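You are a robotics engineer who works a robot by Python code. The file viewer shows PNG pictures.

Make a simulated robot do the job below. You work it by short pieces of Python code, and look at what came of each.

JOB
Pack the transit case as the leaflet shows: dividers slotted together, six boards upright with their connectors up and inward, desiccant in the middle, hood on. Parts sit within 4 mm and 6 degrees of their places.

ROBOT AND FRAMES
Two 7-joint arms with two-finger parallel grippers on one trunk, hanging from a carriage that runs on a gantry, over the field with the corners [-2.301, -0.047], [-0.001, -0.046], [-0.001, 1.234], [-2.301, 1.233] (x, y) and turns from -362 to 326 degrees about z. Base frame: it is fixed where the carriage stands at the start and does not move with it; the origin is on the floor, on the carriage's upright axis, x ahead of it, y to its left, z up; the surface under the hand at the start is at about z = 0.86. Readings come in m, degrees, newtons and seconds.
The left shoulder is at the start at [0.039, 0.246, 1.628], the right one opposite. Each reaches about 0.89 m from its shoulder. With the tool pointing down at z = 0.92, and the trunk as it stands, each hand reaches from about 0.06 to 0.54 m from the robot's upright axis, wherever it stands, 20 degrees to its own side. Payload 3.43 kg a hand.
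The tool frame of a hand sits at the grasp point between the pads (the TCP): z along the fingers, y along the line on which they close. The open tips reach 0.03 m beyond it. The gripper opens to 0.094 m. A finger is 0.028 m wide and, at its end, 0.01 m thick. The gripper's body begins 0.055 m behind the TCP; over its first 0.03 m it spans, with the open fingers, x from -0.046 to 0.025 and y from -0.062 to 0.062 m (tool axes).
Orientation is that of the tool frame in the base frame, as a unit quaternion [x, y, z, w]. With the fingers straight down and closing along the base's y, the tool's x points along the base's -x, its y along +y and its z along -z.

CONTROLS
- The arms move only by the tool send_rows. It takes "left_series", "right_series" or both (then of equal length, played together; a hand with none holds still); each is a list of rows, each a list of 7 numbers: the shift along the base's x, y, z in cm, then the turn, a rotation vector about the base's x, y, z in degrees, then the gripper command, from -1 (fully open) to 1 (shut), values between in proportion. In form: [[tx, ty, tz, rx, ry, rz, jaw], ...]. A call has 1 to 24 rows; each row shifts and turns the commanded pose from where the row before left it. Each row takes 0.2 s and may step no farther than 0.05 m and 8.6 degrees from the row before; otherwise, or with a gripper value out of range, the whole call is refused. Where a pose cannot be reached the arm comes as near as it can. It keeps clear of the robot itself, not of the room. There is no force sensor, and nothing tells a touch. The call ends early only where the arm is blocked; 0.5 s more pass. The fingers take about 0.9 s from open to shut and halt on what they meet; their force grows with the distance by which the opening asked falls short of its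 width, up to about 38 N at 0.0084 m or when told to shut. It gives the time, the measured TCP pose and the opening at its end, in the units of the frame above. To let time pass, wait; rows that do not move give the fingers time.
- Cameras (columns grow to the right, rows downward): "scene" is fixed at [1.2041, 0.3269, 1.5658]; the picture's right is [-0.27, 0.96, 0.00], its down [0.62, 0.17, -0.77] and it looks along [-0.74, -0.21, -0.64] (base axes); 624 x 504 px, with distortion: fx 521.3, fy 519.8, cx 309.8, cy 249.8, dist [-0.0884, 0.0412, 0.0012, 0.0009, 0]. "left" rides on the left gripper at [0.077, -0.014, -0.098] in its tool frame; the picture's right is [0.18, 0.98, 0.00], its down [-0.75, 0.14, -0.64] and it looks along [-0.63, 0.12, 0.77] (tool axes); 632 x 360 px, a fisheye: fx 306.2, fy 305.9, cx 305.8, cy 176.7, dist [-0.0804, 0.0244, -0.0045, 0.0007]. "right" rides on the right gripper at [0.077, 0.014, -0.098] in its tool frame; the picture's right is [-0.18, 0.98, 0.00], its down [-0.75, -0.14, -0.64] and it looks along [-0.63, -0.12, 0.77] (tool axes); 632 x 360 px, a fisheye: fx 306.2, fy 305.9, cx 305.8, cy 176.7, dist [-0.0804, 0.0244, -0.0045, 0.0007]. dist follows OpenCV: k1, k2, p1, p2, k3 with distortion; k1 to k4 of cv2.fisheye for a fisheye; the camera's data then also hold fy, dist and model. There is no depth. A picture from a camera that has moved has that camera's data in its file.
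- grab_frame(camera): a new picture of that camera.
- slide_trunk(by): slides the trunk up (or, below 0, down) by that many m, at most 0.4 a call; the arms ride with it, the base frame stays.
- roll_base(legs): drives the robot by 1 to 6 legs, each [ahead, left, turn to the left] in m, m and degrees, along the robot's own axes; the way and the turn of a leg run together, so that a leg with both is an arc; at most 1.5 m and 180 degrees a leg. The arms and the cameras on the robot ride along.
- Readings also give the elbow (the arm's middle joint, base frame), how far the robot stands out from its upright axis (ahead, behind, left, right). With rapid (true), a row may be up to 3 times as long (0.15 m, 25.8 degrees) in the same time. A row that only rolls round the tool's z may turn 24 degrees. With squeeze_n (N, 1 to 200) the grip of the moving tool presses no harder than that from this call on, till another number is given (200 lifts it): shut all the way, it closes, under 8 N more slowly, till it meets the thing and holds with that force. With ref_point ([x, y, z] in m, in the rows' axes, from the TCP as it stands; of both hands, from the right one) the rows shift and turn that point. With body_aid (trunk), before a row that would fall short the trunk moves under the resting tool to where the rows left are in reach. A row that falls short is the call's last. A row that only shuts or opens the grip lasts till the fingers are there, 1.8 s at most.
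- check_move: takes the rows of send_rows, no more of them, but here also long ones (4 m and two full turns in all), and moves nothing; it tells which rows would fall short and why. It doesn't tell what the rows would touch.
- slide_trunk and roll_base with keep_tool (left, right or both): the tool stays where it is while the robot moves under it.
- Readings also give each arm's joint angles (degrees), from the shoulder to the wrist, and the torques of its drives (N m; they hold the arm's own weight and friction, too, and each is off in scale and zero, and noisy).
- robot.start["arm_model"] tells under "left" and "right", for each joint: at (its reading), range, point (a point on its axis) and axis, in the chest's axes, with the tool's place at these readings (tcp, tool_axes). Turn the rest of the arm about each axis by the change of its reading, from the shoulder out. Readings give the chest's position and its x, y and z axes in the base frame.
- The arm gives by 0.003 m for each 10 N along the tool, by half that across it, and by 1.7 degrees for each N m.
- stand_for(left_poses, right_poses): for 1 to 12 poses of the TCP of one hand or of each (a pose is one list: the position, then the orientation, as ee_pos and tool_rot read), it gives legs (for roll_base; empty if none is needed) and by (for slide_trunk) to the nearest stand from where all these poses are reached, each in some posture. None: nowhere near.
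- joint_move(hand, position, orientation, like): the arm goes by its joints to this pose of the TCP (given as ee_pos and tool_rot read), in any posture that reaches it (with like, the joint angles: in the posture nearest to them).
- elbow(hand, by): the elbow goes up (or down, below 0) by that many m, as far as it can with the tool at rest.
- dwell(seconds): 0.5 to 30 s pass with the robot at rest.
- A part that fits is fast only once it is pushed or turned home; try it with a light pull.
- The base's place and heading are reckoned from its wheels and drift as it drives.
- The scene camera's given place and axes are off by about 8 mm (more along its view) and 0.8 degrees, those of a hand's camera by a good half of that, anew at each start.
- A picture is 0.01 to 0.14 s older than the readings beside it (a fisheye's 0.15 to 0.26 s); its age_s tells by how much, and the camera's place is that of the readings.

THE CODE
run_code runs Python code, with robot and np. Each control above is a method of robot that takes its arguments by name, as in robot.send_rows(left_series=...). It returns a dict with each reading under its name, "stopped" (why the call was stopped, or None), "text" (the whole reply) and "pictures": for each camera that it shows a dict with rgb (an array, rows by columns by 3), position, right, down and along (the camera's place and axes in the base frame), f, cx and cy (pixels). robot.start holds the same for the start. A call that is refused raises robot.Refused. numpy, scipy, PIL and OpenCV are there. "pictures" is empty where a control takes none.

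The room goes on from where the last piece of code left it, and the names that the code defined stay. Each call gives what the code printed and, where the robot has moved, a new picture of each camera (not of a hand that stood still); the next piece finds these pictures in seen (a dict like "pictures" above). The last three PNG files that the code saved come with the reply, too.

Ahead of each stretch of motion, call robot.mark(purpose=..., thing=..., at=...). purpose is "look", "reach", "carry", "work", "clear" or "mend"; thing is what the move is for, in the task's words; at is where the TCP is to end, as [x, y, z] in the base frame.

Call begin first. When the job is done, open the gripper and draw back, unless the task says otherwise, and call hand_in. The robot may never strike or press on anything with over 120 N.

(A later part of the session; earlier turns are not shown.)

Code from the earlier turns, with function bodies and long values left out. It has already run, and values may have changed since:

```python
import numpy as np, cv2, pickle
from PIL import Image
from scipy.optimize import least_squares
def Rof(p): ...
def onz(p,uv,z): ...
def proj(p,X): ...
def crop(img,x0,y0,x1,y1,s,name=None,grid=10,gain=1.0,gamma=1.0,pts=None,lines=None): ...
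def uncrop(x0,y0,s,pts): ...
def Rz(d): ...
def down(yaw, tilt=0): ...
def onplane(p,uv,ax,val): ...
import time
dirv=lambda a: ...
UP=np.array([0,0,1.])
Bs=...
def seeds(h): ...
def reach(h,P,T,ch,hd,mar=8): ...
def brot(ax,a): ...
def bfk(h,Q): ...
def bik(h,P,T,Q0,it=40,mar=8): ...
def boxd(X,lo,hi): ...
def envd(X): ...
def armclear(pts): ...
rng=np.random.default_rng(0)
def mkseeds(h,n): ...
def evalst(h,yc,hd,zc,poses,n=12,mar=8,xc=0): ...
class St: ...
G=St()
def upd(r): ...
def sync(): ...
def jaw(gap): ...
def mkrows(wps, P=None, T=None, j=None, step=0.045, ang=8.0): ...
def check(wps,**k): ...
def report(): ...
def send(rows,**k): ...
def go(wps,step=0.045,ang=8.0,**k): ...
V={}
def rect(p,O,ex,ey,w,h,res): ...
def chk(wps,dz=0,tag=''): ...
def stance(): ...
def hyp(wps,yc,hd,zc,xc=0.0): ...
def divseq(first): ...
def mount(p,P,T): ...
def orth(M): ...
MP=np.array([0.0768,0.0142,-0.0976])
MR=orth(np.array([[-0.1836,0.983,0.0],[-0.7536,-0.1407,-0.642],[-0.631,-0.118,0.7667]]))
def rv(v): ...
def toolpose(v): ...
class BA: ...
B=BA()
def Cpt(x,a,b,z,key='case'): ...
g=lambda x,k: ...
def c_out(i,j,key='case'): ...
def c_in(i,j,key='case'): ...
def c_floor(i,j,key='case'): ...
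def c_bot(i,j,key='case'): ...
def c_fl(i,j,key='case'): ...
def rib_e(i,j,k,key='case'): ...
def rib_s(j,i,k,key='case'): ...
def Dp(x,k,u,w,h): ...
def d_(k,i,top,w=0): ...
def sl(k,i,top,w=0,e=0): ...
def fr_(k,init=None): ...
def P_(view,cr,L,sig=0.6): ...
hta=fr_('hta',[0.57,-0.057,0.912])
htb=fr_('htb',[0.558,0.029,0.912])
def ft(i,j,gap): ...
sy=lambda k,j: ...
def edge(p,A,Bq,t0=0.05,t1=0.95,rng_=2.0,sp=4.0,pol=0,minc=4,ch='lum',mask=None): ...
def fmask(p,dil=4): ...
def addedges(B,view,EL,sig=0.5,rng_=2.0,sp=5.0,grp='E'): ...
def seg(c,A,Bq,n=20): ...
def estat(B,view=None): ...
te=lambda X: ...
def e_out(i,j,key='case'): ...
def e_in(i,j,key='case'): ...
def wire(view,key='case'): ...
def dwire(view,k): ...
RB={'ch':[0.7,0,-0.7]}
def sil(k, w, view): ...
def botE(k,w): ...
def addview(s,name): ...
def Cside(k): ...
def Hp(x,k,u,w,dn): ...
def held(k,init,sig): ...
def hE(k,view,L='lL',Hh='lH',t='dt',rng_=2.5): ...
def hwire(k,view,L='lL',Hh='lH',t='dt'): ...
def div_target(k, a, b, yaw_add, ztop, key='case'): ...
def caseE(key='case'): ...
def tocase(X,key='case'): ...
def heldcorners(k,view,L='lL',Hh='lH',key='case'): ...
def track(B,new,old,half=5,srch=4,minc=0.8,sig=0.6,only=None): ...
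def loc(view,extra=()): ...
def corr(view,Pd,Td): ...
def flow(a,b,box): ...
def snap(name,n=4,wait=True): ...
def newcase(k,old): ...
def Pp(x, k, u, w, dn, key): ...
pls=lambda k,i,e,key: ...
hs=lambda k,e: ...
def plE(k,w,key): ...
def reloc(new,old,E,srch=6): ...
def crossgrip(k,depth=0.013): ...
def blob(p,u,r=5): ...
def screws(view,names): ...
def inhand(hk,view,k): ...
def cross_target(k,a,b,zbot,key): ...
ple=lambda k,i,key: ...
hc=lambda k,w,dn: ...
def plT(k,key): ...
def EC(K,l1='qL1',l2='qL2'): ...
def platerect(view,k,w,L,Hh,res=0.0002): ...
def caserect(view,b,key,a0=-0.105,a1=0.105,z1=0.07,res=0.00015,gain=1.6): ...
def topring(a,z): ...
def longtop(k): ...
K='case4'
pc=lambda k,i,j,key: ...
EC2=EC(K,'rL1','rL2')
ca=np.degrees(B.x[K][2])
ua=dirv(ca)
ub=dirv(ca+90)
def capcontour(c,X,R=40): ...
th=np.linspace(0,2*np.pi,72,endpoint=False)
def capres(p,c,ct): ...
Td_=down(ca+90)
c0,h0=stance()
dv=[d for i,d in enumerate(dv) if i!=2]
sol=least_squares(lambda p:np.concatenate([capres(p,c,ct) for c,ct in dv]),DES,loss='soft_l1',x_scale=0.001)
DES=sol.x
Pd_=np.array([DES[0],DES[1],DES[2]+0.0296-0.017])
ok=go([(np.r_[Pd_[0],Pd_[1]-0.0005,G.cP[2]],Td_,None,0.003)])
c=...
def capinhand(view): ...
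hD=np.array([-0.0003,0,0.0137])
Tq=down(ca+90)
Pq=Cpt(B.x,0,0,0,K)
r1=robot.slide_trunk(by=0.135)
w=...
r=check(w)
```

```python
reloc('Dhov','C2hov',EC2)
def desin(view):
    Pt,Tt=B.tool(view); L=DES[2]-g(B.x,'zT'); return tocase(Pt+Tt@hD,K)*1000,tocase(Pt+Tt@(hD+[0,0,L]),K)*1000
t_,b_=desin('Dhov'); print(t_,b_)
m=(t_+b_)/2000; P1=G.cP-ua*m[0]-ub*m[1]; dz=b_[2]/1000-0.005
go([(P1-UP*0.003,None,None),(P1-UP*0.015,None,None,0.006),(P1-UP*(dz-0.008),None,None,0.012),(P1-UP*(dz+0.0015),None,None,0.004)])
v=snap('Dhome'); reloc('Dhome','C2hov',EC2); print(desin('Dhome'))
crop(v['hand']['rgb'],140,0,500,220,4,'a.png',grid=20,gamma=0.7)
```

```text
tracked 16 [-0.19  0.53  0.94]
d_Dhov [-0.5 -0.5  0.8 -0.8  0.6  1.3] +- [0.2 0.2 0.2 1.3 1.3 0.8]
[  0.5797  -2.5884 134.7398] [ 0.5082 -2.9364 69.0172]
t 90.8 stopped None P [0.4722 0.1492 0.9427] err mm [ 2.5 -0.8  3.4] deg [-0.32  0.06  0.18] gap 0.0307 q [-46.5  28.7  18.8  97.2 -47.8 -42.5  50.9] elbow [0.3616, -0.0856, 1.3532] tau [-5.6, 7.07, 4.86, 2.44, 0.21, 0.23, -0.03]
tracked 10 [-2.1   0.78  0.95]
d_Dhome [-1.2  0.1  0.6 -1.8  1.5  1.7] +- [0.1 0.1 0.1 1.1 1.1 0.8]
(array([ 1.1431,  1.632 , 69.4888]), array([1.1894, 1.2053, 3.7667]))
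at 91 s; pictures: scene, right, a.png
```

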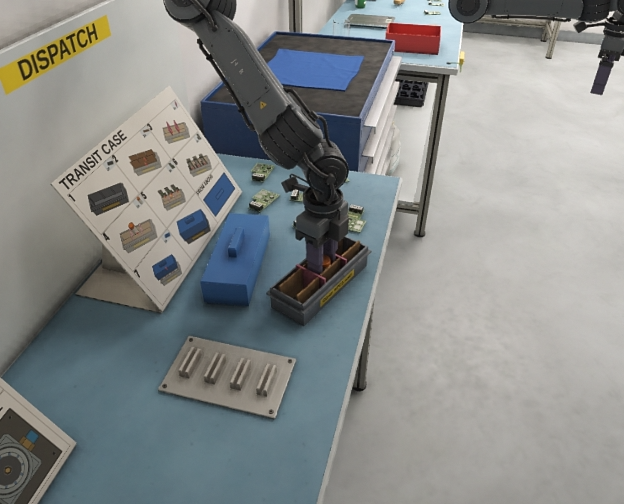

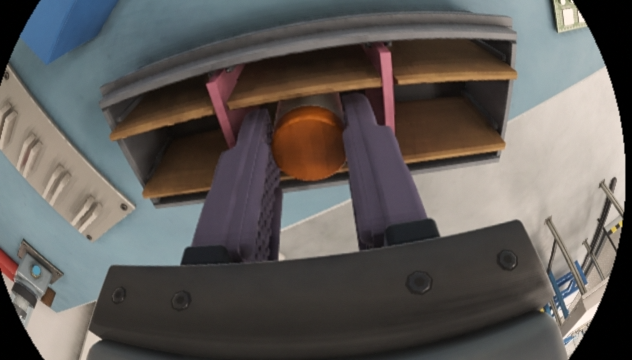

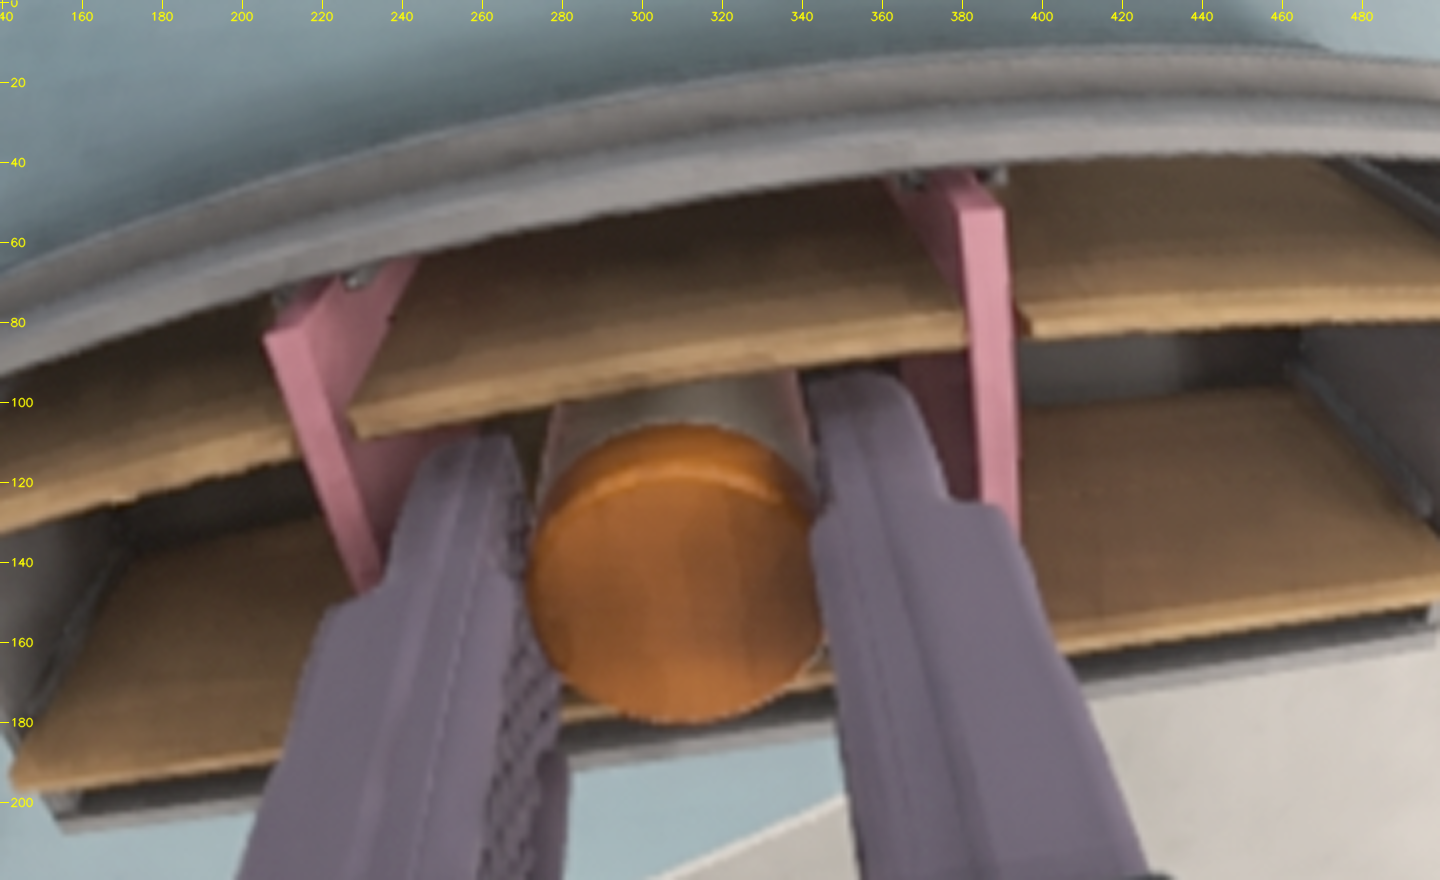

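```python
robot.mark(purpose='clear',thing='desiccant',at=list(map(float,G.P+UP*0.045)))
P1=G.cP+UP*0.003-ua*0.0008-ub*0.0008
go([(P1,None,None),(None,None,jaw(0.038))])
for k,val,sg in [('bL',0.085,.01),('bW',0.056,.01),('bN',0.036,.01),('bS',0.05,.01),('bt',0.002,.0005),('kc',0.076,.01),('ks',0.010,.01),('kl',0.016,.005),('kw',0.006,.003),('kh',0.014,.005)]: B.add(k,val,sg)
for k,(xy,c_) in Bs.items(): B.add(k,[*(np.array(xy)-0.076*dirv(c_)[:2]-0.01*dirv(c_+90)[:2]),np.radians(c_)])
def bp(nm):
    # board frame: c toward the connector end, s to its left, h up from the board's back
    G_=g
    return {'w+':lambda x:(0,G_(x,'bW')/2,G_(x,'bt')),'w-':lambda x:(0,-G_(x,'bW')/2,G_(x,'bt')),'sh':lambda x:(G_(x,'bS'),-G_(x,'bW')/2,G_(x,'bt')),'ni':lambda x:(G_(x,'bS'),G_(x,'bW')/2-G_(x,'bN'),G_(x,'bt')),
      'n+':lambda x:(G_(x,'bL'),G_(x,'bW')/2,G_(x,'bt')),'n-':lambda x:(G_(x,'bL'),G_(x,'bW')/2-G_(x,'bN'),G_(x,'bt'))}.get(nm) or (lambda x:(G_(x,'kc')+(1 if nm[1]=='+' else -1)*G_(x,'kw'),G_(x,'ks')+(1 if nm[2]=='+' else -1)*G_(x,'kl'),G_(x,'kh') if nm[0]=='k' else G_(x,'bt')))
def bw(k,nm):
    f=bp(nm); return lambda x:Cpt(x,*f(x),k)
cl={'B1':{'w-':(194,72),'w+':(356,95),'sh':(142,148),'k--':(163,165),'k-+':(270,176),'k++':(262,198),'k+-':(154,188),'n+':(262,240)},
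'B2':{'w+':(872,285),'w-':(1032,234),'sh':(944,157),'ni':(893,172),'k++':(738,111),'k+-':(838,88),'k--':(852,102),'k-+':(754,133)},
'B3':{'w-':(247,306),'w+':(405,354),'sh':(151,385),'n-':(120,484),'n+':(222,520),'k--':(146,411),'k-+':(252,443),'k++':(232,467),'k+-':(128,436)},
'B4':{'w-':(830,329),'w+':(798,442),'sh':(660,312),'ni':(648,346),'n+':(496,408),'k+-':(536,305),'k--':(576,307),'k-+':(545,373),'k++':(503,371)},
'B5':{'w-':(739,484),'w+':(860,578),'sh':(598,548),'n-':(515,625),'n+':(595,697),'k+-':(530,591),'k--':(568,577),'k-+':(640,637),'k++':(603,652)},
'B6':{'w+':(927,651),'w-':(1127,700),'sh':(1182,598),'ni':(1125,583),'k++':(1043,443),'k+-':(1160,465),'k--':(1147,490),'k-+':(1028,469)}}
for k,d in cl.items(): P_('scene',(235,155,9),[(bw(k,nm),uv) for nm,uv in d.items()],0.5)
bk=['bL','bW','bN','bS','kc','ks','kl','kw','kh']
B.solve(keys=bk+list(cl),obs=[o for o in B.obs if o[0]=='scene' and o[1]=='p']); B.show(bk)
for k in cl: print(k,'conn',Cpt(B.x,g(B.x,'kc'),g(B.x,'ks'),0,k),np.degrees(B.x[k][2]).round(1))
def bwire(c,f):
    x=B.x; o=[f(n)(x) for n in ('w+','w-','sh','ni','n-','n+','w+')]; t=[f(n)(x) for n in ('k++','k+-','k--','k-+','k++')]
    return [seg(c,a,b_,8) for L in (o,t) for a,b_ in zip(L[:-1],L[1:])]
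def allb(view,ks=None): return sum([bwire(B.cam(view),lambda n:bw(k,n)) for k in (ks or cl)],[])
B.obs=[o for o in B.obs if o[0] not in ('C2hov2',)]
crop(V['L2home']['hand']['rgb'],0,0,120,70,9,'a.png',lines=allb('L2home',['B5']))
crop(V['Dhov']['hand']['rgb'],470,0,590,60,9,'b.png',lines=allb('Dhov',['B6']))
crop(V['L2hov']['hand']['rgb'],0,0,260,270,4,'c.png',lines=allb('L2hov',['B5','B3']),grid=20)
```

```text
t 92.2 stopped None P [0.47   0.149  0.9419] err mm [ 1.4 -0.6 -0.4] deg [-0.25 -0.03  0.18] gap 0.0381 q [-46.8  28.6  18.8  97.5 -47.5 -42.5  50.8] elbow [0.3625, -0.0886, 1.3547] tau [-5.76, 7.97, 6.09, 3.85, -0.33, 0.08, 0.03]
rms 0.6897521125202312 n 162
bL [84.5] +- [0.9]
bW [51.8] +- [0.7]
bN [35.1] +- [0.8]
bS [47.] +- [0.7]
kc [75.2] +- [0.6]
ks [8.5] +- [0.6]
kl [16.2] +- [0.3]
kw [5.6] +- [0.3]
kh [13.7] +- [0.5]
B1 conn [ 0.1208 -0.1026  0.8594] -0.6
B2 conn [0.041  0.0479 0.8594] -137.0
B3 conn [ 0.247  -0.0645  0.8594] -15.3
B4 conn [0.1773 0.0099 0.8594] -85.3
B5 conn [0.2951 0.0565 0.8594] -38.4
B6 conn [0.2012 0.1671 0.8594] 172.3
at 92 s; pictures: scene, right, a.png, b.png, c.png
```

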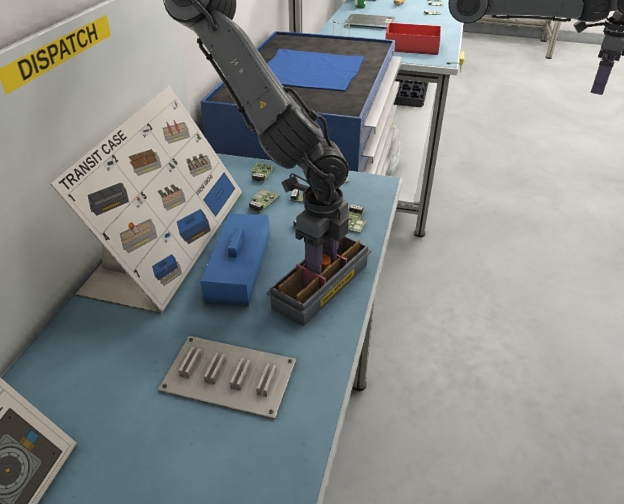

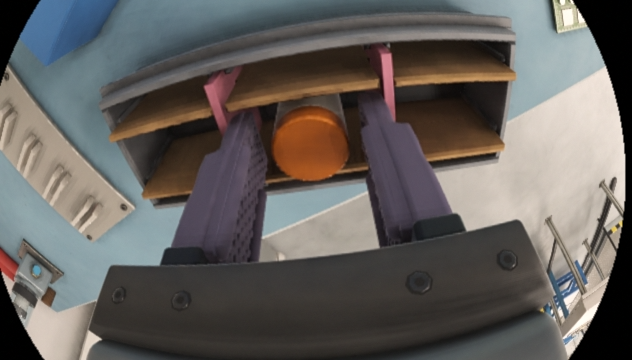

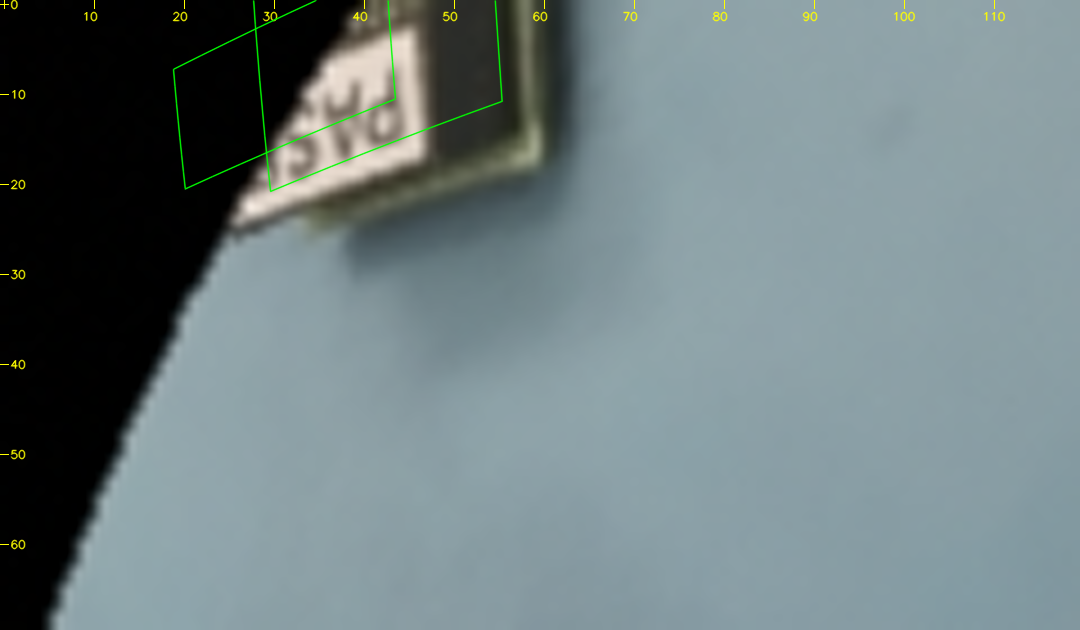

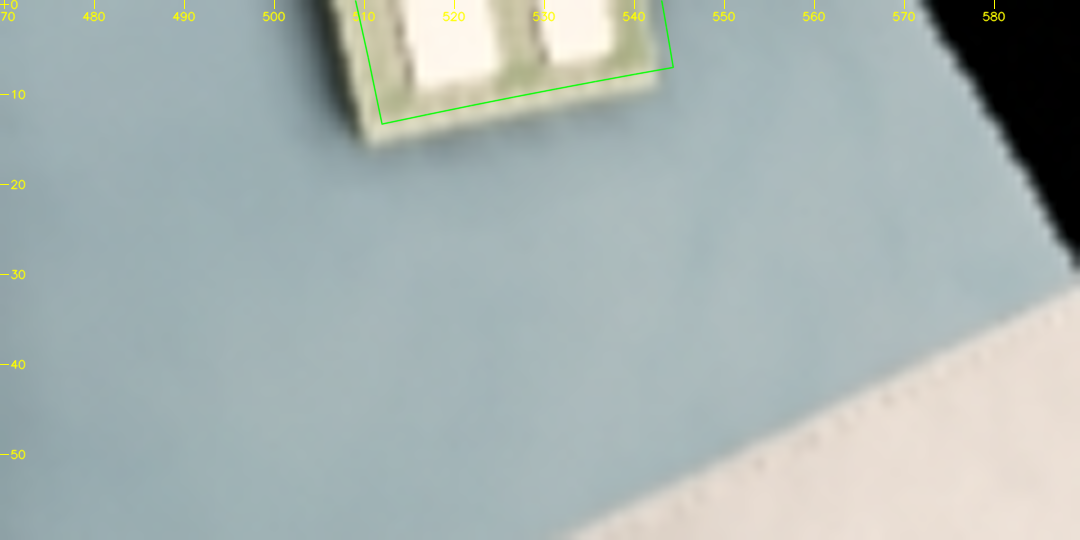

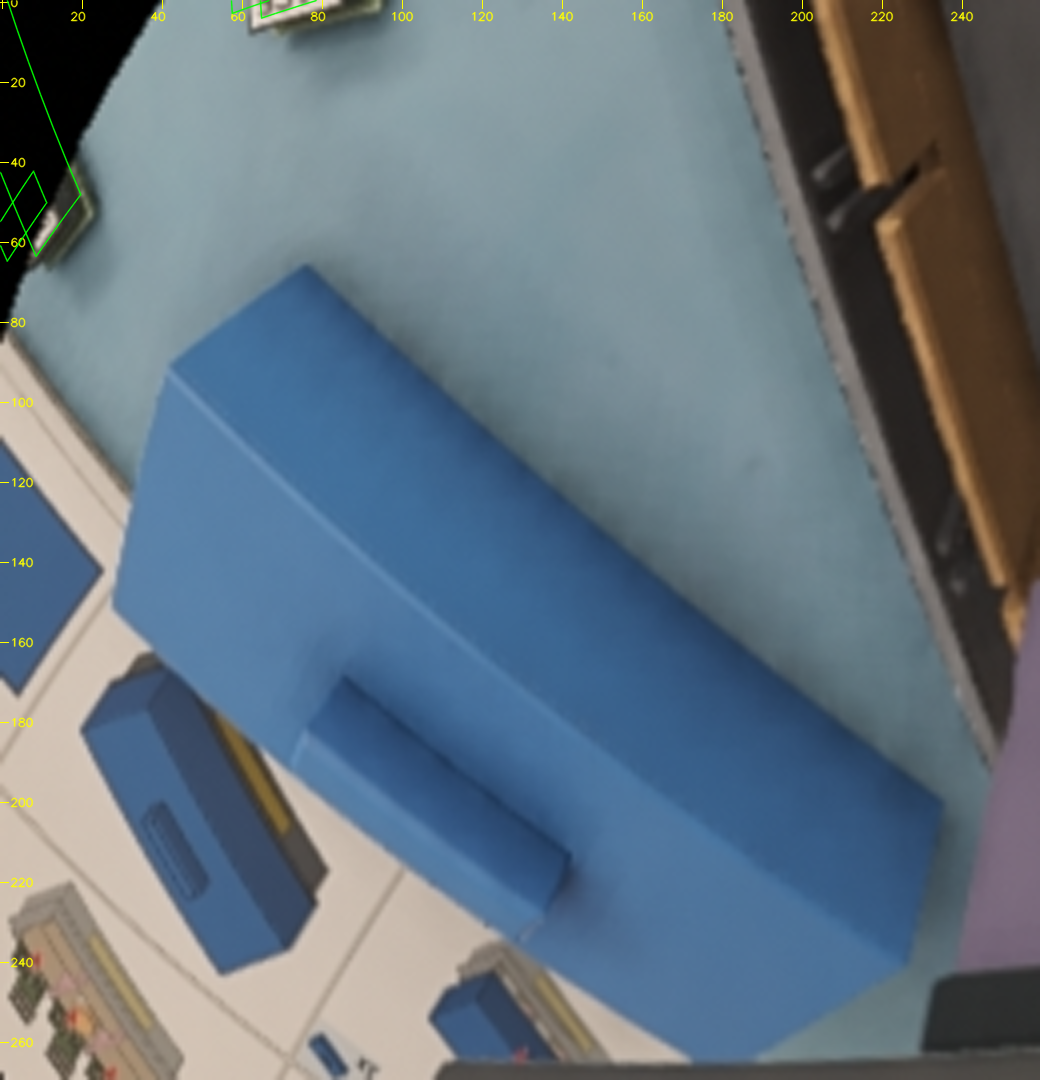

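```python
B.add('hood',[0.46,-0.03,np.radians(9)])
for k,val,sg in [('hL',0.109,.01),('hW',0.043,.01),('hH',0.056,.01),('gL',0.035,.01),('gW',0.007,.005),('gH',0.076,.01)]: B.add(k,val,sg)
ht=lambda i,j,t,key='hood':(lambda x:Cpt(x,i*g(x,'hL'),j*g(x,'hW'),t*g(x,'hH'),key))
hg=lambda i,j,t,key='hood':(lambda x:Cpt(x,i*g(x,'gL'),j*g(x,'gW'),g(x,'gH') if t else g(x,'hH'),key))
B.obs=[(o[0],o[1],ht(1,-1,1) if o[2] is hta else ht(1,1,1) if o[2] is htb else o[2],*o[3:]) for o in B.obs]
P_('L2hov',(0,0,4),[(ht(-1,1,0),(306,264)),(ht(-1,1,1),(171,370)),(ht(-1,-1,1),(113,607)),(ht(1,1,0),(943,802)),(ht(1,1,1),(909,963)),(hg(-1,1,0),(345,674)),(hg(-1,1,1),(305,733)),(hg(-1,-1,1),(290,767)),(hg(1,1,0),(573,856)),(hg(1,1,1),(541,919)),(hg(1,-1,1),(522,944)),
   (bw('B3','n+'),(94,213)),(bw('B5','k+-'),(250,33)),(bw('B5','n-'),(278,36)),(bw('B5','n+'),(380,8))],0.7)
P_('scene',(190,200,7),[(ht(1,1,0),(412,741)),(ht(-1,-1,1),(274,96)),(ht(-1,1,1),(548,108)),(hg(1,-1,1),(266,335)),(hg(1,1,1),(318,338)),(hg(1,1,0),(327,401)),(hg(1,-1,0),(270,398)),(hg(-1,1,1),(378,195)),(hg(-1,-1,1),(330,189))],0.5)
P_('L2home',(0,0,9),[(bw('B5','n+'),(541,163)),(bw('B5','n-'),(305,228)),(bw('B5','k++'),(428,160)),(bw('B5','k+-'),(232,228)),(bw('B5','k-+'),(416,25))],0.6)
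P_('Dhov',(470,0,9),[(bw('B6','w-'),(369,147)),(bw('B6','sh'),(660,88))],0.6)
B.add('bt',0.003,0.004); B.obs=[o for o in B.obs if o[0] not in('Dhome','C2home')]
B.solve(it=4); B.show(['mount','scene','zT','hood','hL','hW','hH','gL','gW','gH','bt']+bk)
for k in cl: print(k,'conn',Cpt(B.x,g(B.x,'kc'),g(B.x,'ks'),0,k),np.degrees(B.x[k][2]).round(1))
c=B.cam('scene')
crop(c['rgb'],235,155,375,240,9,'a.png',lines=allb('scene'))
print('table end',onz(c,uncrop(235,155,9,[(40,12),(600,80),(1240,172)]),g(B.x,'zT')))
print('leaflet corner',onz(c,uncrop(235,155,9,[(66,328)]),g(B.x,'zT')+0.003), B.x['lfc'])
for x_ in (0.01,-0.05,-0.1): print(onplane(c,[(201,100),(363,122)],0,x_))
```

```text
rms 0.46956349410910586 n 4141
  out L1pre (433, 234) [287.9  58.1] [2.2 0.2]
  out L2home (254, 745) [223.1 185.9] [-0.6  2. ]
  out C1hov (178, 992) [225.  141.3] [ 1.5 -0.8]
  out Dhov TC2hov(1015, 131) [345.3  25.5] [ 2.9 -0.2]
  out Dhov TC2hov(1104, 129) [358.2  24.4] [ 3.1 -0.4]
mount [-7.7 -3.3 10.5 -2.5 -2.  -1.8] +- [0.3 0.2 0.7 0.9 1.1 1.3]
scene [-10.6  -6.4   0.5  -0.2   1.6  -8.6] +- [1.5 2.1 2.3 2.6 1.8 1.6]
zT [859.4] +- [0.9]
hood [457.5 -26.8 139.3] +- [0.5 0.5 3. ]
hL [108.7] +- [0.4]
hW [42.8] +- [0.3]
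hH [54.8] +- [0.5]
gL [34.5] +- [0.3]
gW [7.3] +- [0.3]
gH [75.3] +- [0.5]
bt [4.5] +- [0.7]
bL [83.4] +- [0.7]
bW [51.1] +- [0.6]
bN [34.] +- [0.6]
bS [46.4] +- [0.6]
kc [74.1] +- [0.6]
ks [8.5] +- [0.5]
kl [15.6] +- [0.2]
kw [5.5] +- [0.2]
kh [15.9] +- [0.7]
B1 conn [ 0.1328 -0.0982  0.8594] -0.6
B2 conn [0.0525 0.0503 0.8594] -136.9
B3 conn [ 0.2561 -0.0611  0.8594] -15.5
B4 conn [0.1866 0.0126 0.8594] -85.3
B5 conn [0.3028 0.0583 0.8594] -39.3
B6 conn [0.2079 0.1677 0.8594] 172.5
table end [[ 0.0287 -0.1918  0.8594]
 [ 0.0248 -0.0159  0.8594]
 [ 0.0271  0.1762  0.8594]]
leaflet corner [[ 0.196  -0.1194  0.8624]] [ 0.6189 -0.119   0.8623]
[[ 0.01   -0.2941  1.0036]
 [ 0.01    0.1401  0.9929]]
[[-0.05   -0.3253  0.9751]
 [-0.05    0.1309  0.9638]]
[[-0.1    -0.3512  0.9513]
 [-0.1     0.1233  0.9396]]
at 92 s; pictures: a.png
```

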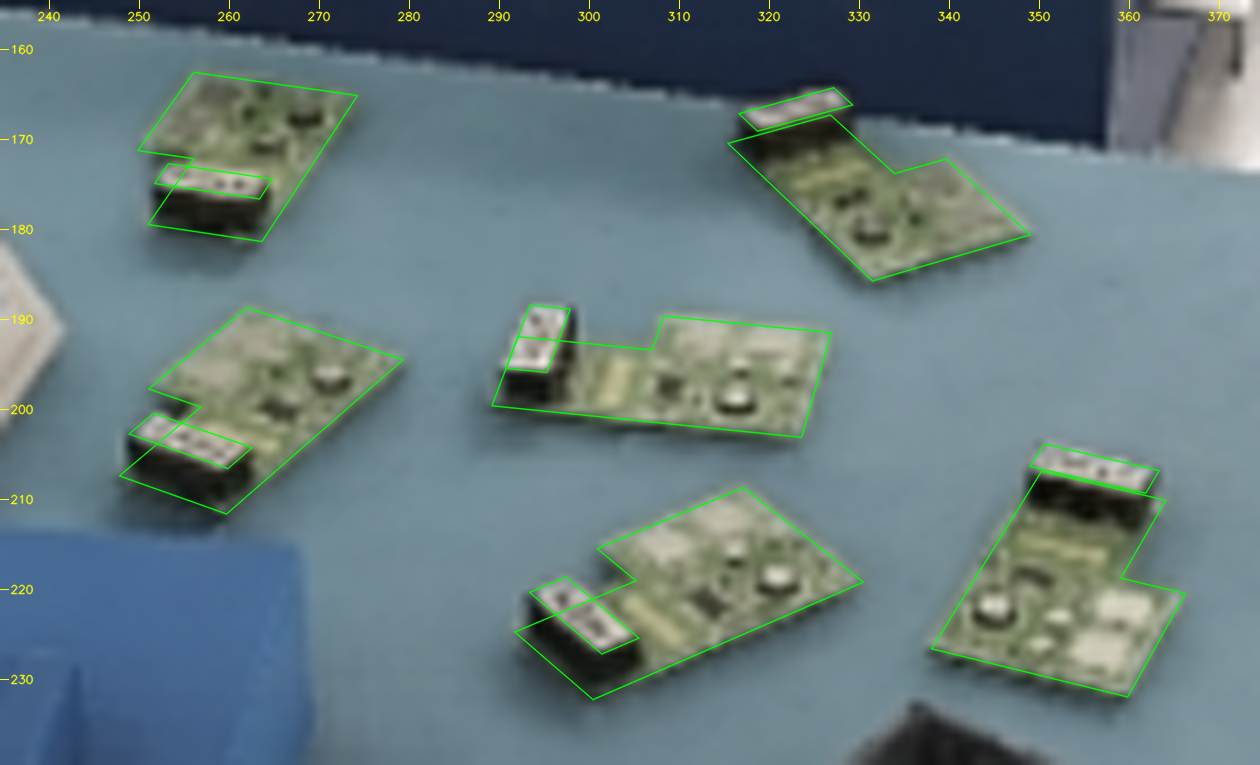

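```python
def pickT(k,t,var):
    c_=np.degrees(B.x[k][2]); return down(c_,-t) if var=='u' else down(c_+180,t)
def gripoff(t,cA=0.090,hA=0.0025):
    # TCP in board coordinates (c,s,h) when the low finger corner is at (cA,hA)
    st_,ct_=np.sin(np.radians(t)),np.cos(np.radians(t))
    return np.array([cA-0.0136*ct_+0.0296*st_,g(B.x,'ks'),hA+0.0136*st_+0.0296*ct_])
def pickpose(k,t,var,cA=0.090,hA=0.0025): return Cpt(B.x,*gripoff(t,cA,hA),k),pickT(k,t,var)
def cellframe(row,cell,key,hb=0.0335,z=0.0045):
    # row -1 = back, +1 = front; returns origin and axes (c,s,h) of a board standing in that cell
    cy=np.degrees(B.x[key][2]); n=-row*dirv(cy+90); R=np.c_[UP,np.cross(n,UP),n]
    return Cpt(B.x,cell*0.068,row*hb,z,key),R
def placepose(row,cell,t,var,cA=0.090,hA=0.0025):
    O,R=cellframe(row,cell,K); Tb=down(0,-t) if var=='u' else down(180,t)
    return O+R@gripoff(t,cA,hA),R@Tb
poses3={}
for k in cl:
    for var in 'ud':
        if var=='u' and k not in('B2','B5','B6'): continue
        poses3[k+var]=pickpose(k,30 if k!='B2' else 22,var)
for row,nm in((-1,'bk'),(1,'fr')):
    for cell in(-1,1):
        for var in 'ud':
            P,T=placepose(row,cell,30,var); poses3[nm+str(cell)+var]=(P,T)
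            if var=='d': poses3[nm+str(cell)+var+'^']=(P+UP*0.065,T)
def envd(X):
    d=np.minimum(boxd(X,(-0.9,-0.5,0),(-0.03,0.16,0.98)),X[...,2]-0.856)
    d=np.minimum(d,X[...,1]+0.33)
    a=np.array([-0.119,0.86]); b=np.array([-0.275,1.115]); v=b-a
    w=X[...,1:]-a; t=np.clip(w@v/(v@v),0,1); dl=np.linalg.norm(w-t[...,None]*v,axis=-1)
    inside=(w@np.array([v[1],-v[0]])<0)&(X[...,2]<1.115); dl=np.where(inside,0,dl)
    dx=np.maximum(np.maximum(0.196-X[...,0],X[...,0]-0.62),0)
    return np.minimum(d,np.hypot(dl,dx))
res=[]; t0=time.time()
for hd in (30,45,60,74.6,90):
    for yc in (0.05,0.1715,0.27,0.37):
        for zc in (1.5,1.575,1.625):
            o=evalst('right',yc,hd,zc,poses3,n=16,mar=6); o={k:q[(q[:,1]>-3)&(np.abs(q[:,5])<106)&(q[:,3]>20)] for k,q in o.items()}; bad=[k for k in o if len(o[k])==0]
            res.append((len(bad),yc,hd,zc,' '.join(bad),'| few: '+' '.join(k for k in o if 0<len(o[k])<3)))
for x_ in sorted(res)[:28]: print(x_)
print([x_ for x_ in res if x_[1:4]==(0.1715,74.6,1.575)],time.time()-t0)
```

```text
(0, 0.05, 74.6, 1.5, '', '| few: B6d bk1d bk1d^')
(0, 0.05, 90, 1.625, '', '| few: bk-1d bk1u')
(0, 0.1715, 74.6, 1.575, '', '| few: ')
(0, 0.1715, 74.6, 1.625, '', '| few: B2u')
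(0, 0.1715, 90, 1.575, '', '| few: ')
(0, 0.27, 60, 1.5, '', '| few: bk1d^')
(0, 0.27, 60, 1.575, '', '| few: bk-1d bk-1d^ bk1u bk1d')
(0, 0.27, 74.6, 1.575, '', '| few: ')
(0, 0.37, 45, 1.575, '', '| few: ')
(0, 0.37, 60, 1.5, '', '| few: bk-1d fr-1d^ fr1d^')
(0, 0.37, 60, 1.575, '', '| few: bk-1d bk-1d^')
(0, 0.37, 60, 1.625, '', '| few: B4d')
(1, 0.05, 90, 1.5, 'fr1d^', '| few: ')
(1, 0.1715, 60, 1.5, 'bk1d^', '| few: bk-1d^')
(1, 0.1715, 74.6, 1.5, 'bk1d^', '| few: B1d B6d')
(1, 0.27, 60, 1.625, 'bk1u', '| few: ')
(1, 0.27, 74.6, 1.625, 'B2d', '| few: ')
(2, 0.05, 90, 1.575, 'bk1u bk1d', '| few: fr-1d^')
(2, 0.1715, 60, 1.575, 'bk1u bk1d', '| few: bk-1d bk-1d^ bk1d^')
(2, 0.27, 74.6, 1.5, 'fr-1d^ fr1d^', '| few: B1d B2u B3d bk-1d bk-1d^ bk1d')
(2, 0.37, 45, 1.5, 'bk-1d^ bk1d^', '| few: ')
(2, 0.37, 45, 1.625, 'bk1u bk1d', '| few: ')
(3, 0.1715, 90, 1.625, 'B2u B2d bk1u', '| few: B1d B6u B6d fr-1d^')
(3, 0.27, 45, 1.625, 'bk-1d^ bk1u bk1d', '| few: bk-1d bk1d^')
(3, 0.27, 90, 1.575, 'B2u B2d fr-1d^', '| few: ')
(3, 0.37, 30, 1.575, 'bk-1u bk-1d bk-1d^', '| few: bk1u bk1d^')
(3, 0.37, 30, 1.625, 'bk-1d^ bk1u bk1d', '| few: ')
(3, 0.37, 74.6, 1.575, 'B2d B4d fr-1d^', '| few: B2u')
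[(0, 0.1715, 74.6, 1.575, '', '| few: ')] 17.452268600463867
at 92 s; pictures: none, as the robot has not moved
```

```python
def boxpts(lo,hi,sp=0.003):
    ax=[np.linspace(l,h,max(2,int(np.ceil((h-l)/sp))+1)) for l,h in zip(lo,hi)]; Gd=np.stack(np.meshgrid(*ax,indexing='ij'),-1).reshape(-1,3)
    return Gd[(np.isclose(Gd,lo)|np.isclose(Gd,hi)).any(1)]
def boxedges(lo,hi):
    import itertools
    C=np.array(list(itertools.product(*zip(lo,hi)))); return [(C[i],C[j]) for i in range(8) for j in range(i) if bin(i^j).count('1')==1]
CAMB=((-0.014,-0.014,-0.024),(0.014,0.014,0.004))
def handboxes(gap):
    e=gap/2; L={}
    for sgn in (-1,1):
        yy=lambda a,b_:sorted((sgn*a,sgn*b_))
        for nm,(x_,y_,z_) in {'tip':(0.0138,yy(e,e+0.0105),(0.009,0.030)),'fing':(0.0145,yy(e-0.001,e+0.017),(-0.066,0.009))}.items():
            L[nm+str(sgn)]=((-x_,y_[0],z_[0]),(x_,y_[1],z_[1]))
    L['rail']=((-0.025,-0.049,-0.076),(0.025,0.049,-0.055)); L['motor']=((-0.046,-0.016,-0.092),(-0.02,0.016,-0.055)); L['body']=((-0.028,-0.05,-0.102),(0.028,0.05,-0.076))
    return L
def handpts(gap):
    L={k:boxpts(*b_,0.002 if k[:3] in('tip','fin') else 0.004) for k,b_ in handboxes(gap).items()}
    L['cam']=boxpts(*CAMB,0.004)@MR+MP
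    a=np.linspace(0,2*np.pi,36); L['flange']=np.vstack([np.c_[0.041*np.cos(a),0.041*np.sin(a),np.full(36,z)] for z in np.linspace(-0.16,-0.108,8)])
    u=rng.normal(size=(400,3)); L['wrist']=u/np.linalg.norm(u,axis=1,keepdims=True)*0.056+[0,0,-0.19]
    return L
ims=[]
for n,box in (('L2hov',(300,130,400,270)),('C2hov',(255,130,355,270)),('L1home',(270,140,370,280))):
    c=B.cam('scene_'+n); Pt,Tt=B.tool(n); Ls=[]
    for k,b_ in handboxes(V[n]['gap']).items():
        if k in('rail','motor','body'): Ls+=[proj(c,[Pt+Tt@a,Pt+Tt@e]) for a,e in boxedges(*b_)]
    Ls+=[proj(c,[Pt+Tt@(a@MR+MP),Pt+Tt@(e@MR+MP)]) for a,e in boxedges(*CAMB)]
    ims.append(crop(c['rgb'],*box,5,None,gamma=0.6,lines=Ls,grid=0))
Image.fromarray(np.hstack(ims)).save('a.png')
```

```text
at 92 s; pictures: a.png
```

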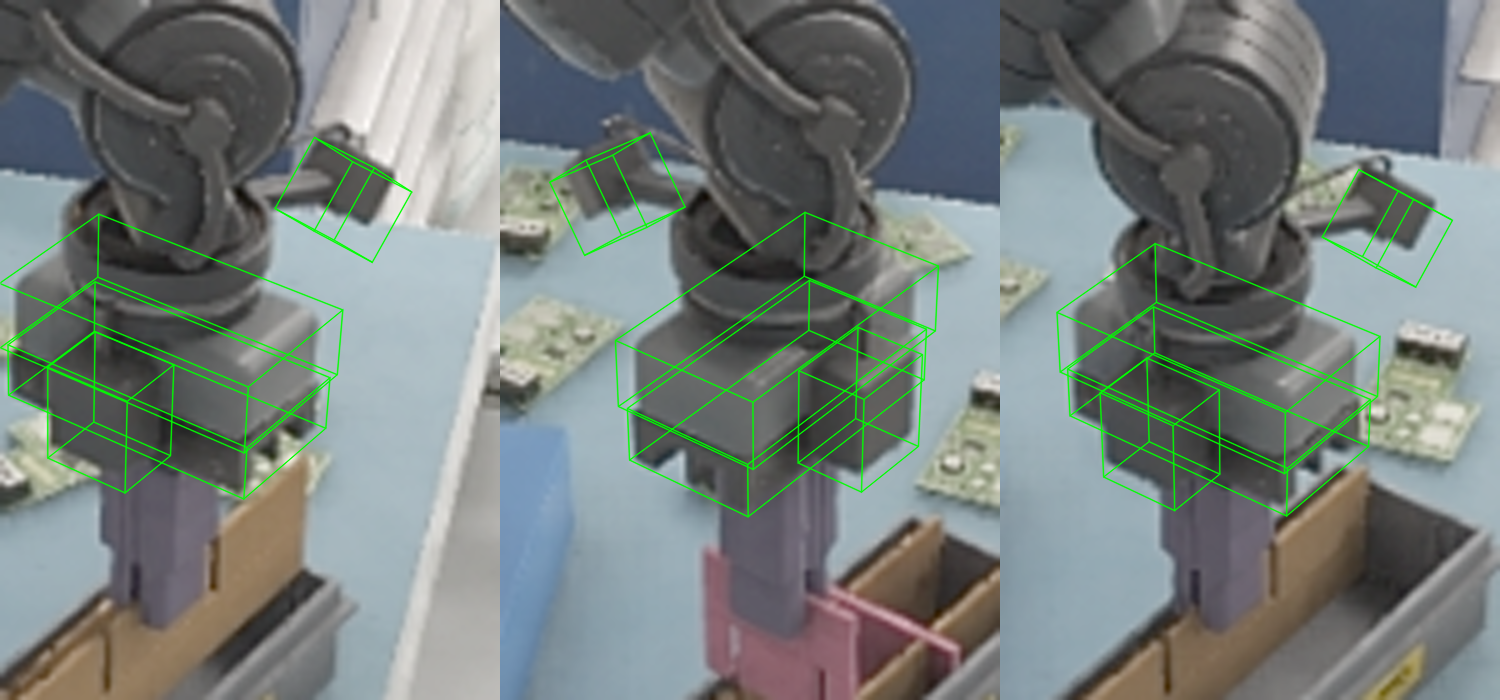

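```python
CAMB=((-0.013,-0.013,-0.026),(0.013,0.013,0.0))
def sbox(X,lo,hi):
    d=np.maximum(np.array(lo)-X,X-np.array(hi)); return np.linalg.norm(np.maximum(d,0),axis=-1)+np.minimum(d.max(-1),0)
def local(X,key):
    c=B.x[key]; return (X-[c[0],c[1],g(B.x,'zT')])@Rz(np.degrees(c[2]))
def boardboxes():
    x=B.x; W=g(x,'bW')/2; bt=g(x,'bt')
    return [((0,-W,0),(g(x,'bS'),W,bt+0.005)),((g(x,'bS'),W-g(x,'bN'),0),(g(x,'bL'),W,bt)),((g(x,'kc')-g(x,'kw'),g(x,'ks')-g(x,'kl'),0),(g(x,'kc')+g(x,'kw'),g(x,'ks')+g(x,'kl'),g(x,'kh')))]
G.onTable=set(cl); G.placed=[]; G.cab=(-0.03,0.985); G.hood=True
def obst(X,skip=(),placed=None):
    x=B.x; D={'table':np.where((X[:,0]>0.025)&(X[:,1]<0.255),X[:,2]-g(x,'zT'),1)}
    if G.hood:
        L=local(X,'hood'); D['hood']=np.minimum(sbox(L,(-g(x,'hL'),-g(x,'hW'),0),(g(x,'hL'),g(x,'hW'),g(x,'hH'))),sbox(L,(-g(x,'gL'),-g(x,'gW'),0),(g(x,'gL'),g(x,'gW'),g(x,'gH'))))
    L=local(X,K); D['case']=np.minimum.reduce([sbox(L,(-0.105,-0.039,0),(0.105,0.039,0.052)),sbox(L,(-0.11,-0.044,0),(0.11,0.044,0.041))]+[sbox(L,(-0.1,j*0.02-0.002,0),(0.1,j*0.02+0.002,0.0615)) for j in(-1,1)]+[sbox(L,(j*0.034-0.002,-0.034,0),(j*0.034+0.002,0.034,0.0625)) for j in(-1,1)])
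    d=np.c_[np.hypot(L[:,0]-G.des[0],L[:,1]-G.des[1])-0.0155,L[:,2]-0.070]; D['des']=np.linalg.norm(np.maximum(d,0),axis=1)+np.minimum(d.max(1),0)
    a=np.array([-0.119,0.86]); v=np.array([-0.156,0.255]); v=v/np.linalg.norm(v); Lf=np.c_[X[:,0],(X[:,1:]-a)@v,(X[:,1:]-a)@[v[1],-v[0]]]
    D['leaflet']=sbox(Lf,(0.196,-0.005,-0.1),(0.62,0.30,0.002)); D['cabinet']=sbox(X,(-0.8,-0.35,0),(G.cab[0],0.16,G.cab[1]))
    for k in G.onTable:
        if k not in skip: D[k]=np.minimum.reduce([sbox(local(X,k),*b_) for b_ in boardboxes()])
    for (row,cell) in (G.placed if placed is None else placed):
        O,R=cellframe(row,cell,K); D['p%d%d'%(row,cell)]=np.minimum.reduce([sbox((X-O)@R,*b_) for b_ in boardboxes()])
    return D
G.des=(0.0005,0.0005)
def clear(P,T,gap,skip=(),placed=None,lim=0.025):
    out=[]
    for nm,X in handpts(gap).items():
        for k,d in obst(X@T.T+P,skip,placed).items():
            if d.min()<lim: out.append((round(d.min()*1000,1),nm,k))
    best={}
    for d,nm,k in sorted(out): best.setdefault((nm[:3],k),d)
    return ' '.join('%s/%s:%.0f'%(a,k,d) for (a,k),d in best.items())
for k in cl:
    for var in 'du':
        for t in (22,30): print(k,var,t,clear(*pickpose(k,t,var),0.046,skip=(k,)))
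allp=[(r_,c_) for r_ in(-1,1) for c_ in(-1,0,1)]
for row in (-1,1):
    for cell in (-1,0,1):
        for var,t in (('d',30),('u',22),('d',24)): print(row,cell,var,t,clear(*placepose(row,cell,t,var),0.038,skip=cl,placed=[p for p in allp if p!=(row,cell) and (row==1 or p[0]==-1)],lim=0.015))
```

```text
B1 d 22 tip/table:2 rai/leaflet:14 fin/table:21 fin/B3:22 bod/leaflet:22 tip/B3:22
B1 d 30 tip/table:2 rai/leaflet:10 bod/leaflet:17 fin/leaflet:18 fin/B3:19 tip/B3:19 fin/table:20
B1 u 22 tip/table:2 rai/leaflet:14 fin/table:21 fin/B3:22 bod/leaflet:22 tip/B3:22
B1 u 30 tip/table:2 rai/leaflet:10 bod/leaflet:17 fin/leaflet:18 fin/B3:19 tip/B3:19 fin/table:20
B2 d 22 cam/cabinet:-34 bod/cabinet:-8 rai/cabinet:1 tip/table:2 fla/cabinet:3 fin/cabinet:17 fin/table:21
B2 d 30 cam/cabinet:-49 bod/cabinet:-19 fla/cabinet:-9 rai/cabinet:-8 tip/table:2 fin/cabinet:8 wri/cabinet:18 fin/table:20
B2 u 22 bod/cabinet:-8 rai/cabinet:1 tip/table:2 fla/cabinet:3 mot/cabinet:5 fin/cabinet:17 fin/table:21
B2 u 30 bod/cabinet:-19 fla/cabinet:-9 rai/cabinet:-8 mot/cabinet:-5 tip/table:2 fin/cabinet:8 wri/cabinet:19 fin/table:20
B3 d 22 tip/table:2 tip/leaflet:18 fin/leaflet:20 fin/table:21
B3 d 30 tip/table:2 tip/leaflet:18 fin/leaflet:18 fin/table:20 rai/hood:20
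B3 u 22 tip/table:2 tip/leaflet:18 fin/leaflet:20 fin/table:21 mot/hood:23
B3 u 30 tip/table:2 mot/hood:11 tip/leaflet:18 fin/leaflet:18 fin/table:20 rai/hood:20
B4 d 22 tip/table:2 fin/table:21 fin/B3:23 tip/B3:24
B4 d 30 tip/table:2 cam/leaflet:10 fin/table:20 fin/B3:20 tip/B3:22
B4 u 22 tip/table:2 fin/table:21 fin/B3:23 tip/B3:24
B4 u 30 tip/table:2 fin/table:20 fin/B3:20 tip/B3:22
B5 d 22 tip/table:2 cam/hood:21 fin/table:21 rai/hood:24
B5 d 30 tip/table:2 cam/hood:7 rai/hood:15 fin/hood:19 fin/table:20
B5 u 22 tip/table:2 mot/hood:14 fin/table:21 rai/hood:24
B5 u 30 tip/table:2 mot/hood:5 rai/hood:15 fin/hood:19 fin/table:20
B6 d 22 tip/table:2 fin/table:21
B6 d 30 tip/table:2 fin/table:20
B6 u 22 tip/table:2 fin/table:21
B6 u 30 tip/table:2 fin/table:20
-1 -1 d 30 tip/case:8 fin/des:14
-1 -1 u 22 tip/case:6 fin/des:10 fin/case:14
-1 -1 d 24 tip/case:7 fin/des:11 fin/case:15
-1 0 d 30 tip/des:4 tip/case:8 fin/des:10
-1 0 u 22 tip/des:3 fin/des:6 tip/case:6 fin/case:14
-1 0 d 24 tip/des:3 tip/case:7 fin/des:7 fin/case:15
-1 1 d 30 tip/case:9
-1 1 u 22 tip/case:7 fin/case:14
-1 1 d 24 tip/case:8
1 -1 d 30 fin/p-1-1:5 tip/case:9
1 -1 u 22 fin/p-1-1:0 tip/case:7 fin/case:14
1 -1 d 24 fin/p-1-1:1 tip/case:8
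1 0 d 30 tip/des:3 fin/p-1-1:5 fin/p-10:5 tip/case:8 fin/des:10
1 0 u 22 fin/p-10:0 fin/p-1-1:0 tip/des:2 fin/des:6 tip/case:6 cam/hood:8 fin/case:14
1 0 d 24 fin/p-1-1:1 fin/p-10:1 tip/des:2 tip/case:7 fin/des:7 fin/case:15
1 1 d 30 fin/p-10:5 fin/p-11:5 tip/case:8 fin/des:13
1 1 u 22 cam/hood:-19 fin/p-11:0 fin/p-10:0 tip/case:6 fin/des:10 fin/case:14
1 1 d 24 fin/p-10:1 fin/p-11:1 tip/case:7 fin/des:10 fin/case:15
at 92 s; pictures: none, as the robot has not moved
```

```python
def ytpath(L):
    # L: list of (P,yaw,tilt,jaw,step); orientation interpolated in yaw and tilt; returns waypoints, one per row
    out=[]
    for a,b_ in zip(L[:-1],L[1:]):
        st_=b_[4] if len(b_)>4 else 0.042
        n=max(1,int(np.ceil(np.linalg.norm(np.array(b_[0])-a[0])/st_)),int(np.ceil(np.hypot(b_[1]-a[1],b_[2]-a[2])/8.2)))
        for i in range(1,n+1):
            f=i/n; out.append((np.array(a[0])*(1-f)+np.array(b_[0])*f,down(a[1]*(1-f)+b_[1]*f,a[2]*(1-f)+b_[2]*f),b_[3] if len(b_)>3 else None,0.05,8.55))
    return out
def coarse(L,ang=45):
    out=[]
    for a,b_ in zip(L[:-1],L[1:]):
        n=max(1,int(np.ceil(np.hypot(b_[1]-a[1],b_[2]-a[2])/ang)))
        for i in range(1,n+1):
            f=i/n; out.append((np.array(a[0])*(1-f)+np.array(b_[0])*f,down(a[1]*(1-f)+b_[1]*f,a[2]*(1-f)+b_[2]*f)))
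    return out
def here(L,ang=45,st=None):
    c0,h0=stance(); w=coarse(L,ang)
    return '%d rows: '%len(w)+(hyp(w,c0[1],h0,c0[2],c0[0]) if st is None else hyp(w,*st))
def boardseq(k,var,t,row,cell,yawp,yawq):
    Pp_,_=pickpose(k,t,var); Pq_,_=placepose(row,cell,t,var); sg=1 if var=='d' else -1
    tp,tq=sg*t,-sg*(90-t)
    return [(Pp_+UP*0.06,yawp,tp),(Pp_,yawp,tp),(Pp_+UP*0.04,yawp,tp),(np.r_[(0.65*Pp_+0.35*Pq_)[:2],1.02],yawp+0.5*(yawq-yawp),tp+0.5*(tq-tp)),(Pq_+UP*0.075,yawq,tq),(Pq_,yawq,tq),(Pq_+UP*0.05,yawq,tq)]
ca=np.degrees(B.x[K][2]); yb=ca+90; yf=ca+270
cdeg=lambda k:np.degrees(B.x[k][2])
cur=[(G.cP,yb,0),(np.r_[G.cP[:2],0.99],yb,0)]
for k,var,t,row,cell,yp,yq in [('B4','d',30,-1,1,cdeg('B4')+180,yb),('B4','d',30,-1,-1,cdeg('B4')+180,yb),('B6','d',30,-1,1,cdeg('B6')-180,yb),('B2','u',22,-1,-1,cdeg('B2')+360,yf),('B5','d',30,1,1,cdeg('B5')+180,yf),('B1','d',30,1,-1,cdeg('B1')+180,yf),('B3','d',30,1,0,cdeg('B3')+180,yf)]:
    L=boardseq(k,var,t,row,cell,yp,yq); print(k,var,row,cell,here(cur+L))
```

```text
B4 d -1 1 10 rows: ok
B4 d -1 -1 10 rows: ok
B6 d -1 1 11 rows: ok
B2 u -1 -1 13 rows: ok
B5 d 1 1 11 rows: ok
B1 d 1 -1 12 rows: ok
B3 d 1 0 12 rows: ok
at 92 s; pictures: scene
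```

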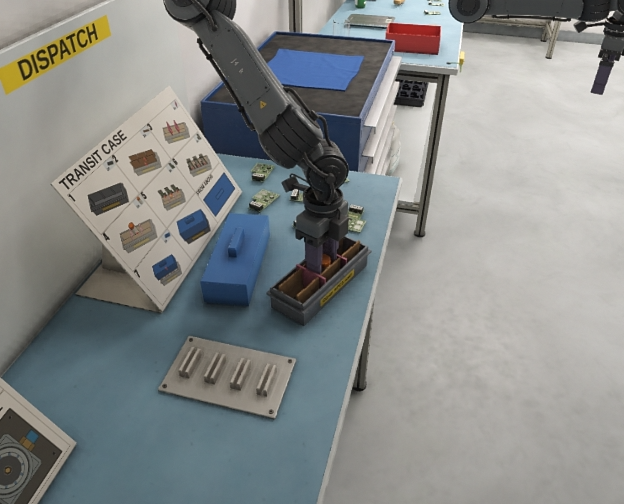

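```python
def run(L,**k):
    w=ytpath(L); rows,P,T,j=mkrows(w); G.yt=(L[-1][1],L[-1][2]); return send(rows,**k)
def pathclear(L,gap,skip=(),placed=None):
    best={}
    HP=handpts(gap)
    for w in ytpath(L):
        for nm,X in HP.items():
            for k,d in obst(X@w[1].T+w[0],skip,placed).items(): best[(nm[:3],k)]=min(best.get((nm[:3],k),1),d.min())
    return ' '.join('%s/%s:%.0f'%(a,k,d*1000) for (a,k),d in sorted(best.items(),key=lambda e:e[1]) if d<0.02)
k='B4'; Pp_,Tp_=pickpose(k,30,'d'); yp=cdeg(k)+180; print(Pp_)
robot.mark(purpose='reach',thing='board',at=list(map(float,Pp_)))
L1_=[(G.cP,yb,0),(G.cP+UP*0.025,yb,0,jaw(0.038),0.025),(np.r_[G.cP[:2]+[-0.01,-0.004],0.995],yb,0,jaw(0.046)),(np.array([0.22,0.01,0.995]),yp-4,5,jaw(0.046))]
L2_=[L1_[-1],(Pp_+UP*0.045,yp,30,jaw(0.046),0.03)]
print(here(L1_+L2_[1:]),pathclear(L1_[1:]+L2_[1:],0.046))
run(L1_); v=snap('Blook')
crop(v['hand']['rgb'],0,0,632,280,2,'a.png',grid=20,lines=allb('Blook'))
```

```text
[ 0.1882 -0.0063  0.8943]
4 rows: ok 
t 96.9 stopped None P [0.2209 0.0082 0.9963] err mm [ 0.9 -1.8  1.3] deg [ 0.19 -0.35 -0.01] gap 0.0455 q [-42.2  57.4 -74.8 115.1  46.1 -39.4  29.9] elbow [0.4714, -0.0581, 1.4122] tau [-11.14, 6.38, -3.74, 4.14, -0.2, 0.12, 0.04]
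at 97 s; pictures: scene, right, a.png
```

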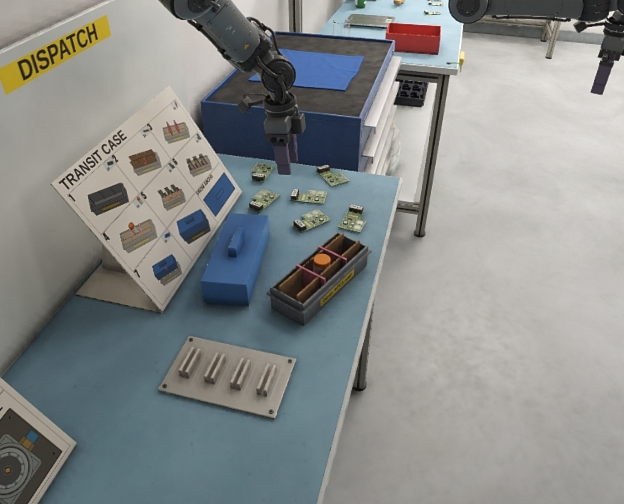

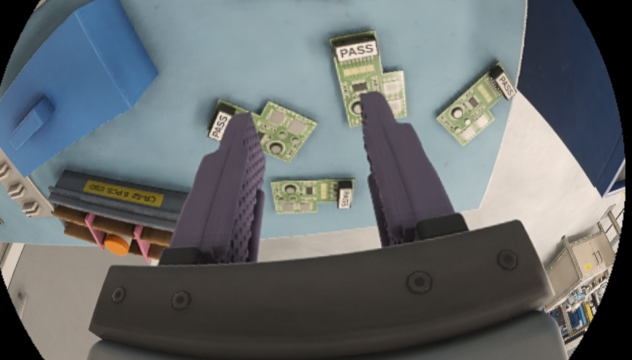

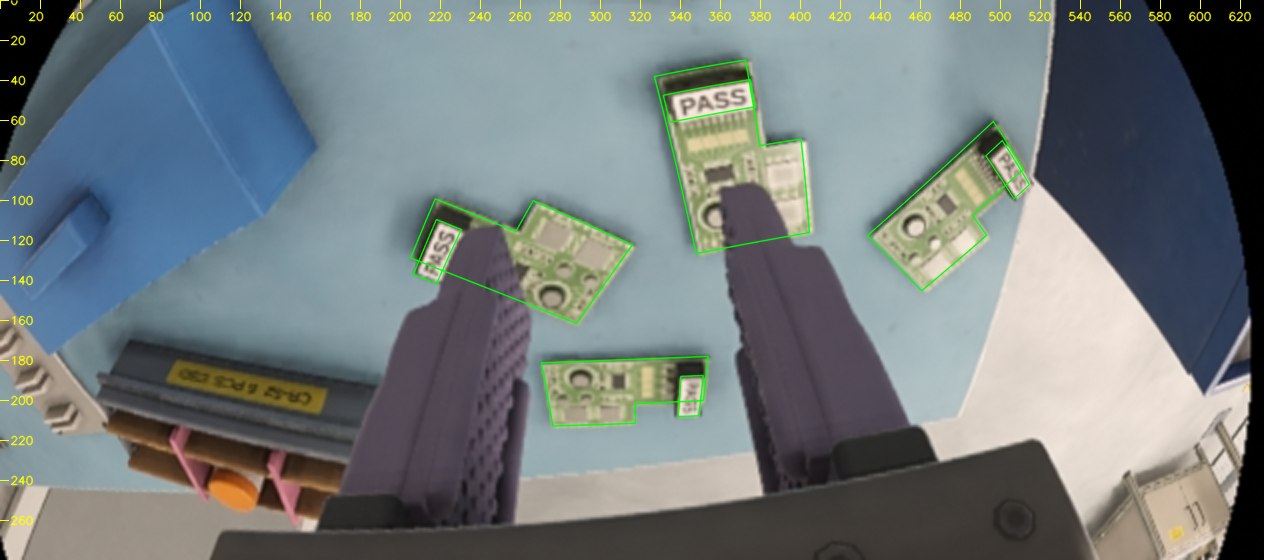

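```python
im=V['Blook']['hand']['rgb']
crop(im,315,20,425,135,9,'a.png')
crop(im,425,45,632,215,6,'b.png',gamma=0.7)
crop(im,195,90,365,220,8,'c.png')
```

```text
at 97 s; pictures: a.png, b.png, c.png
```

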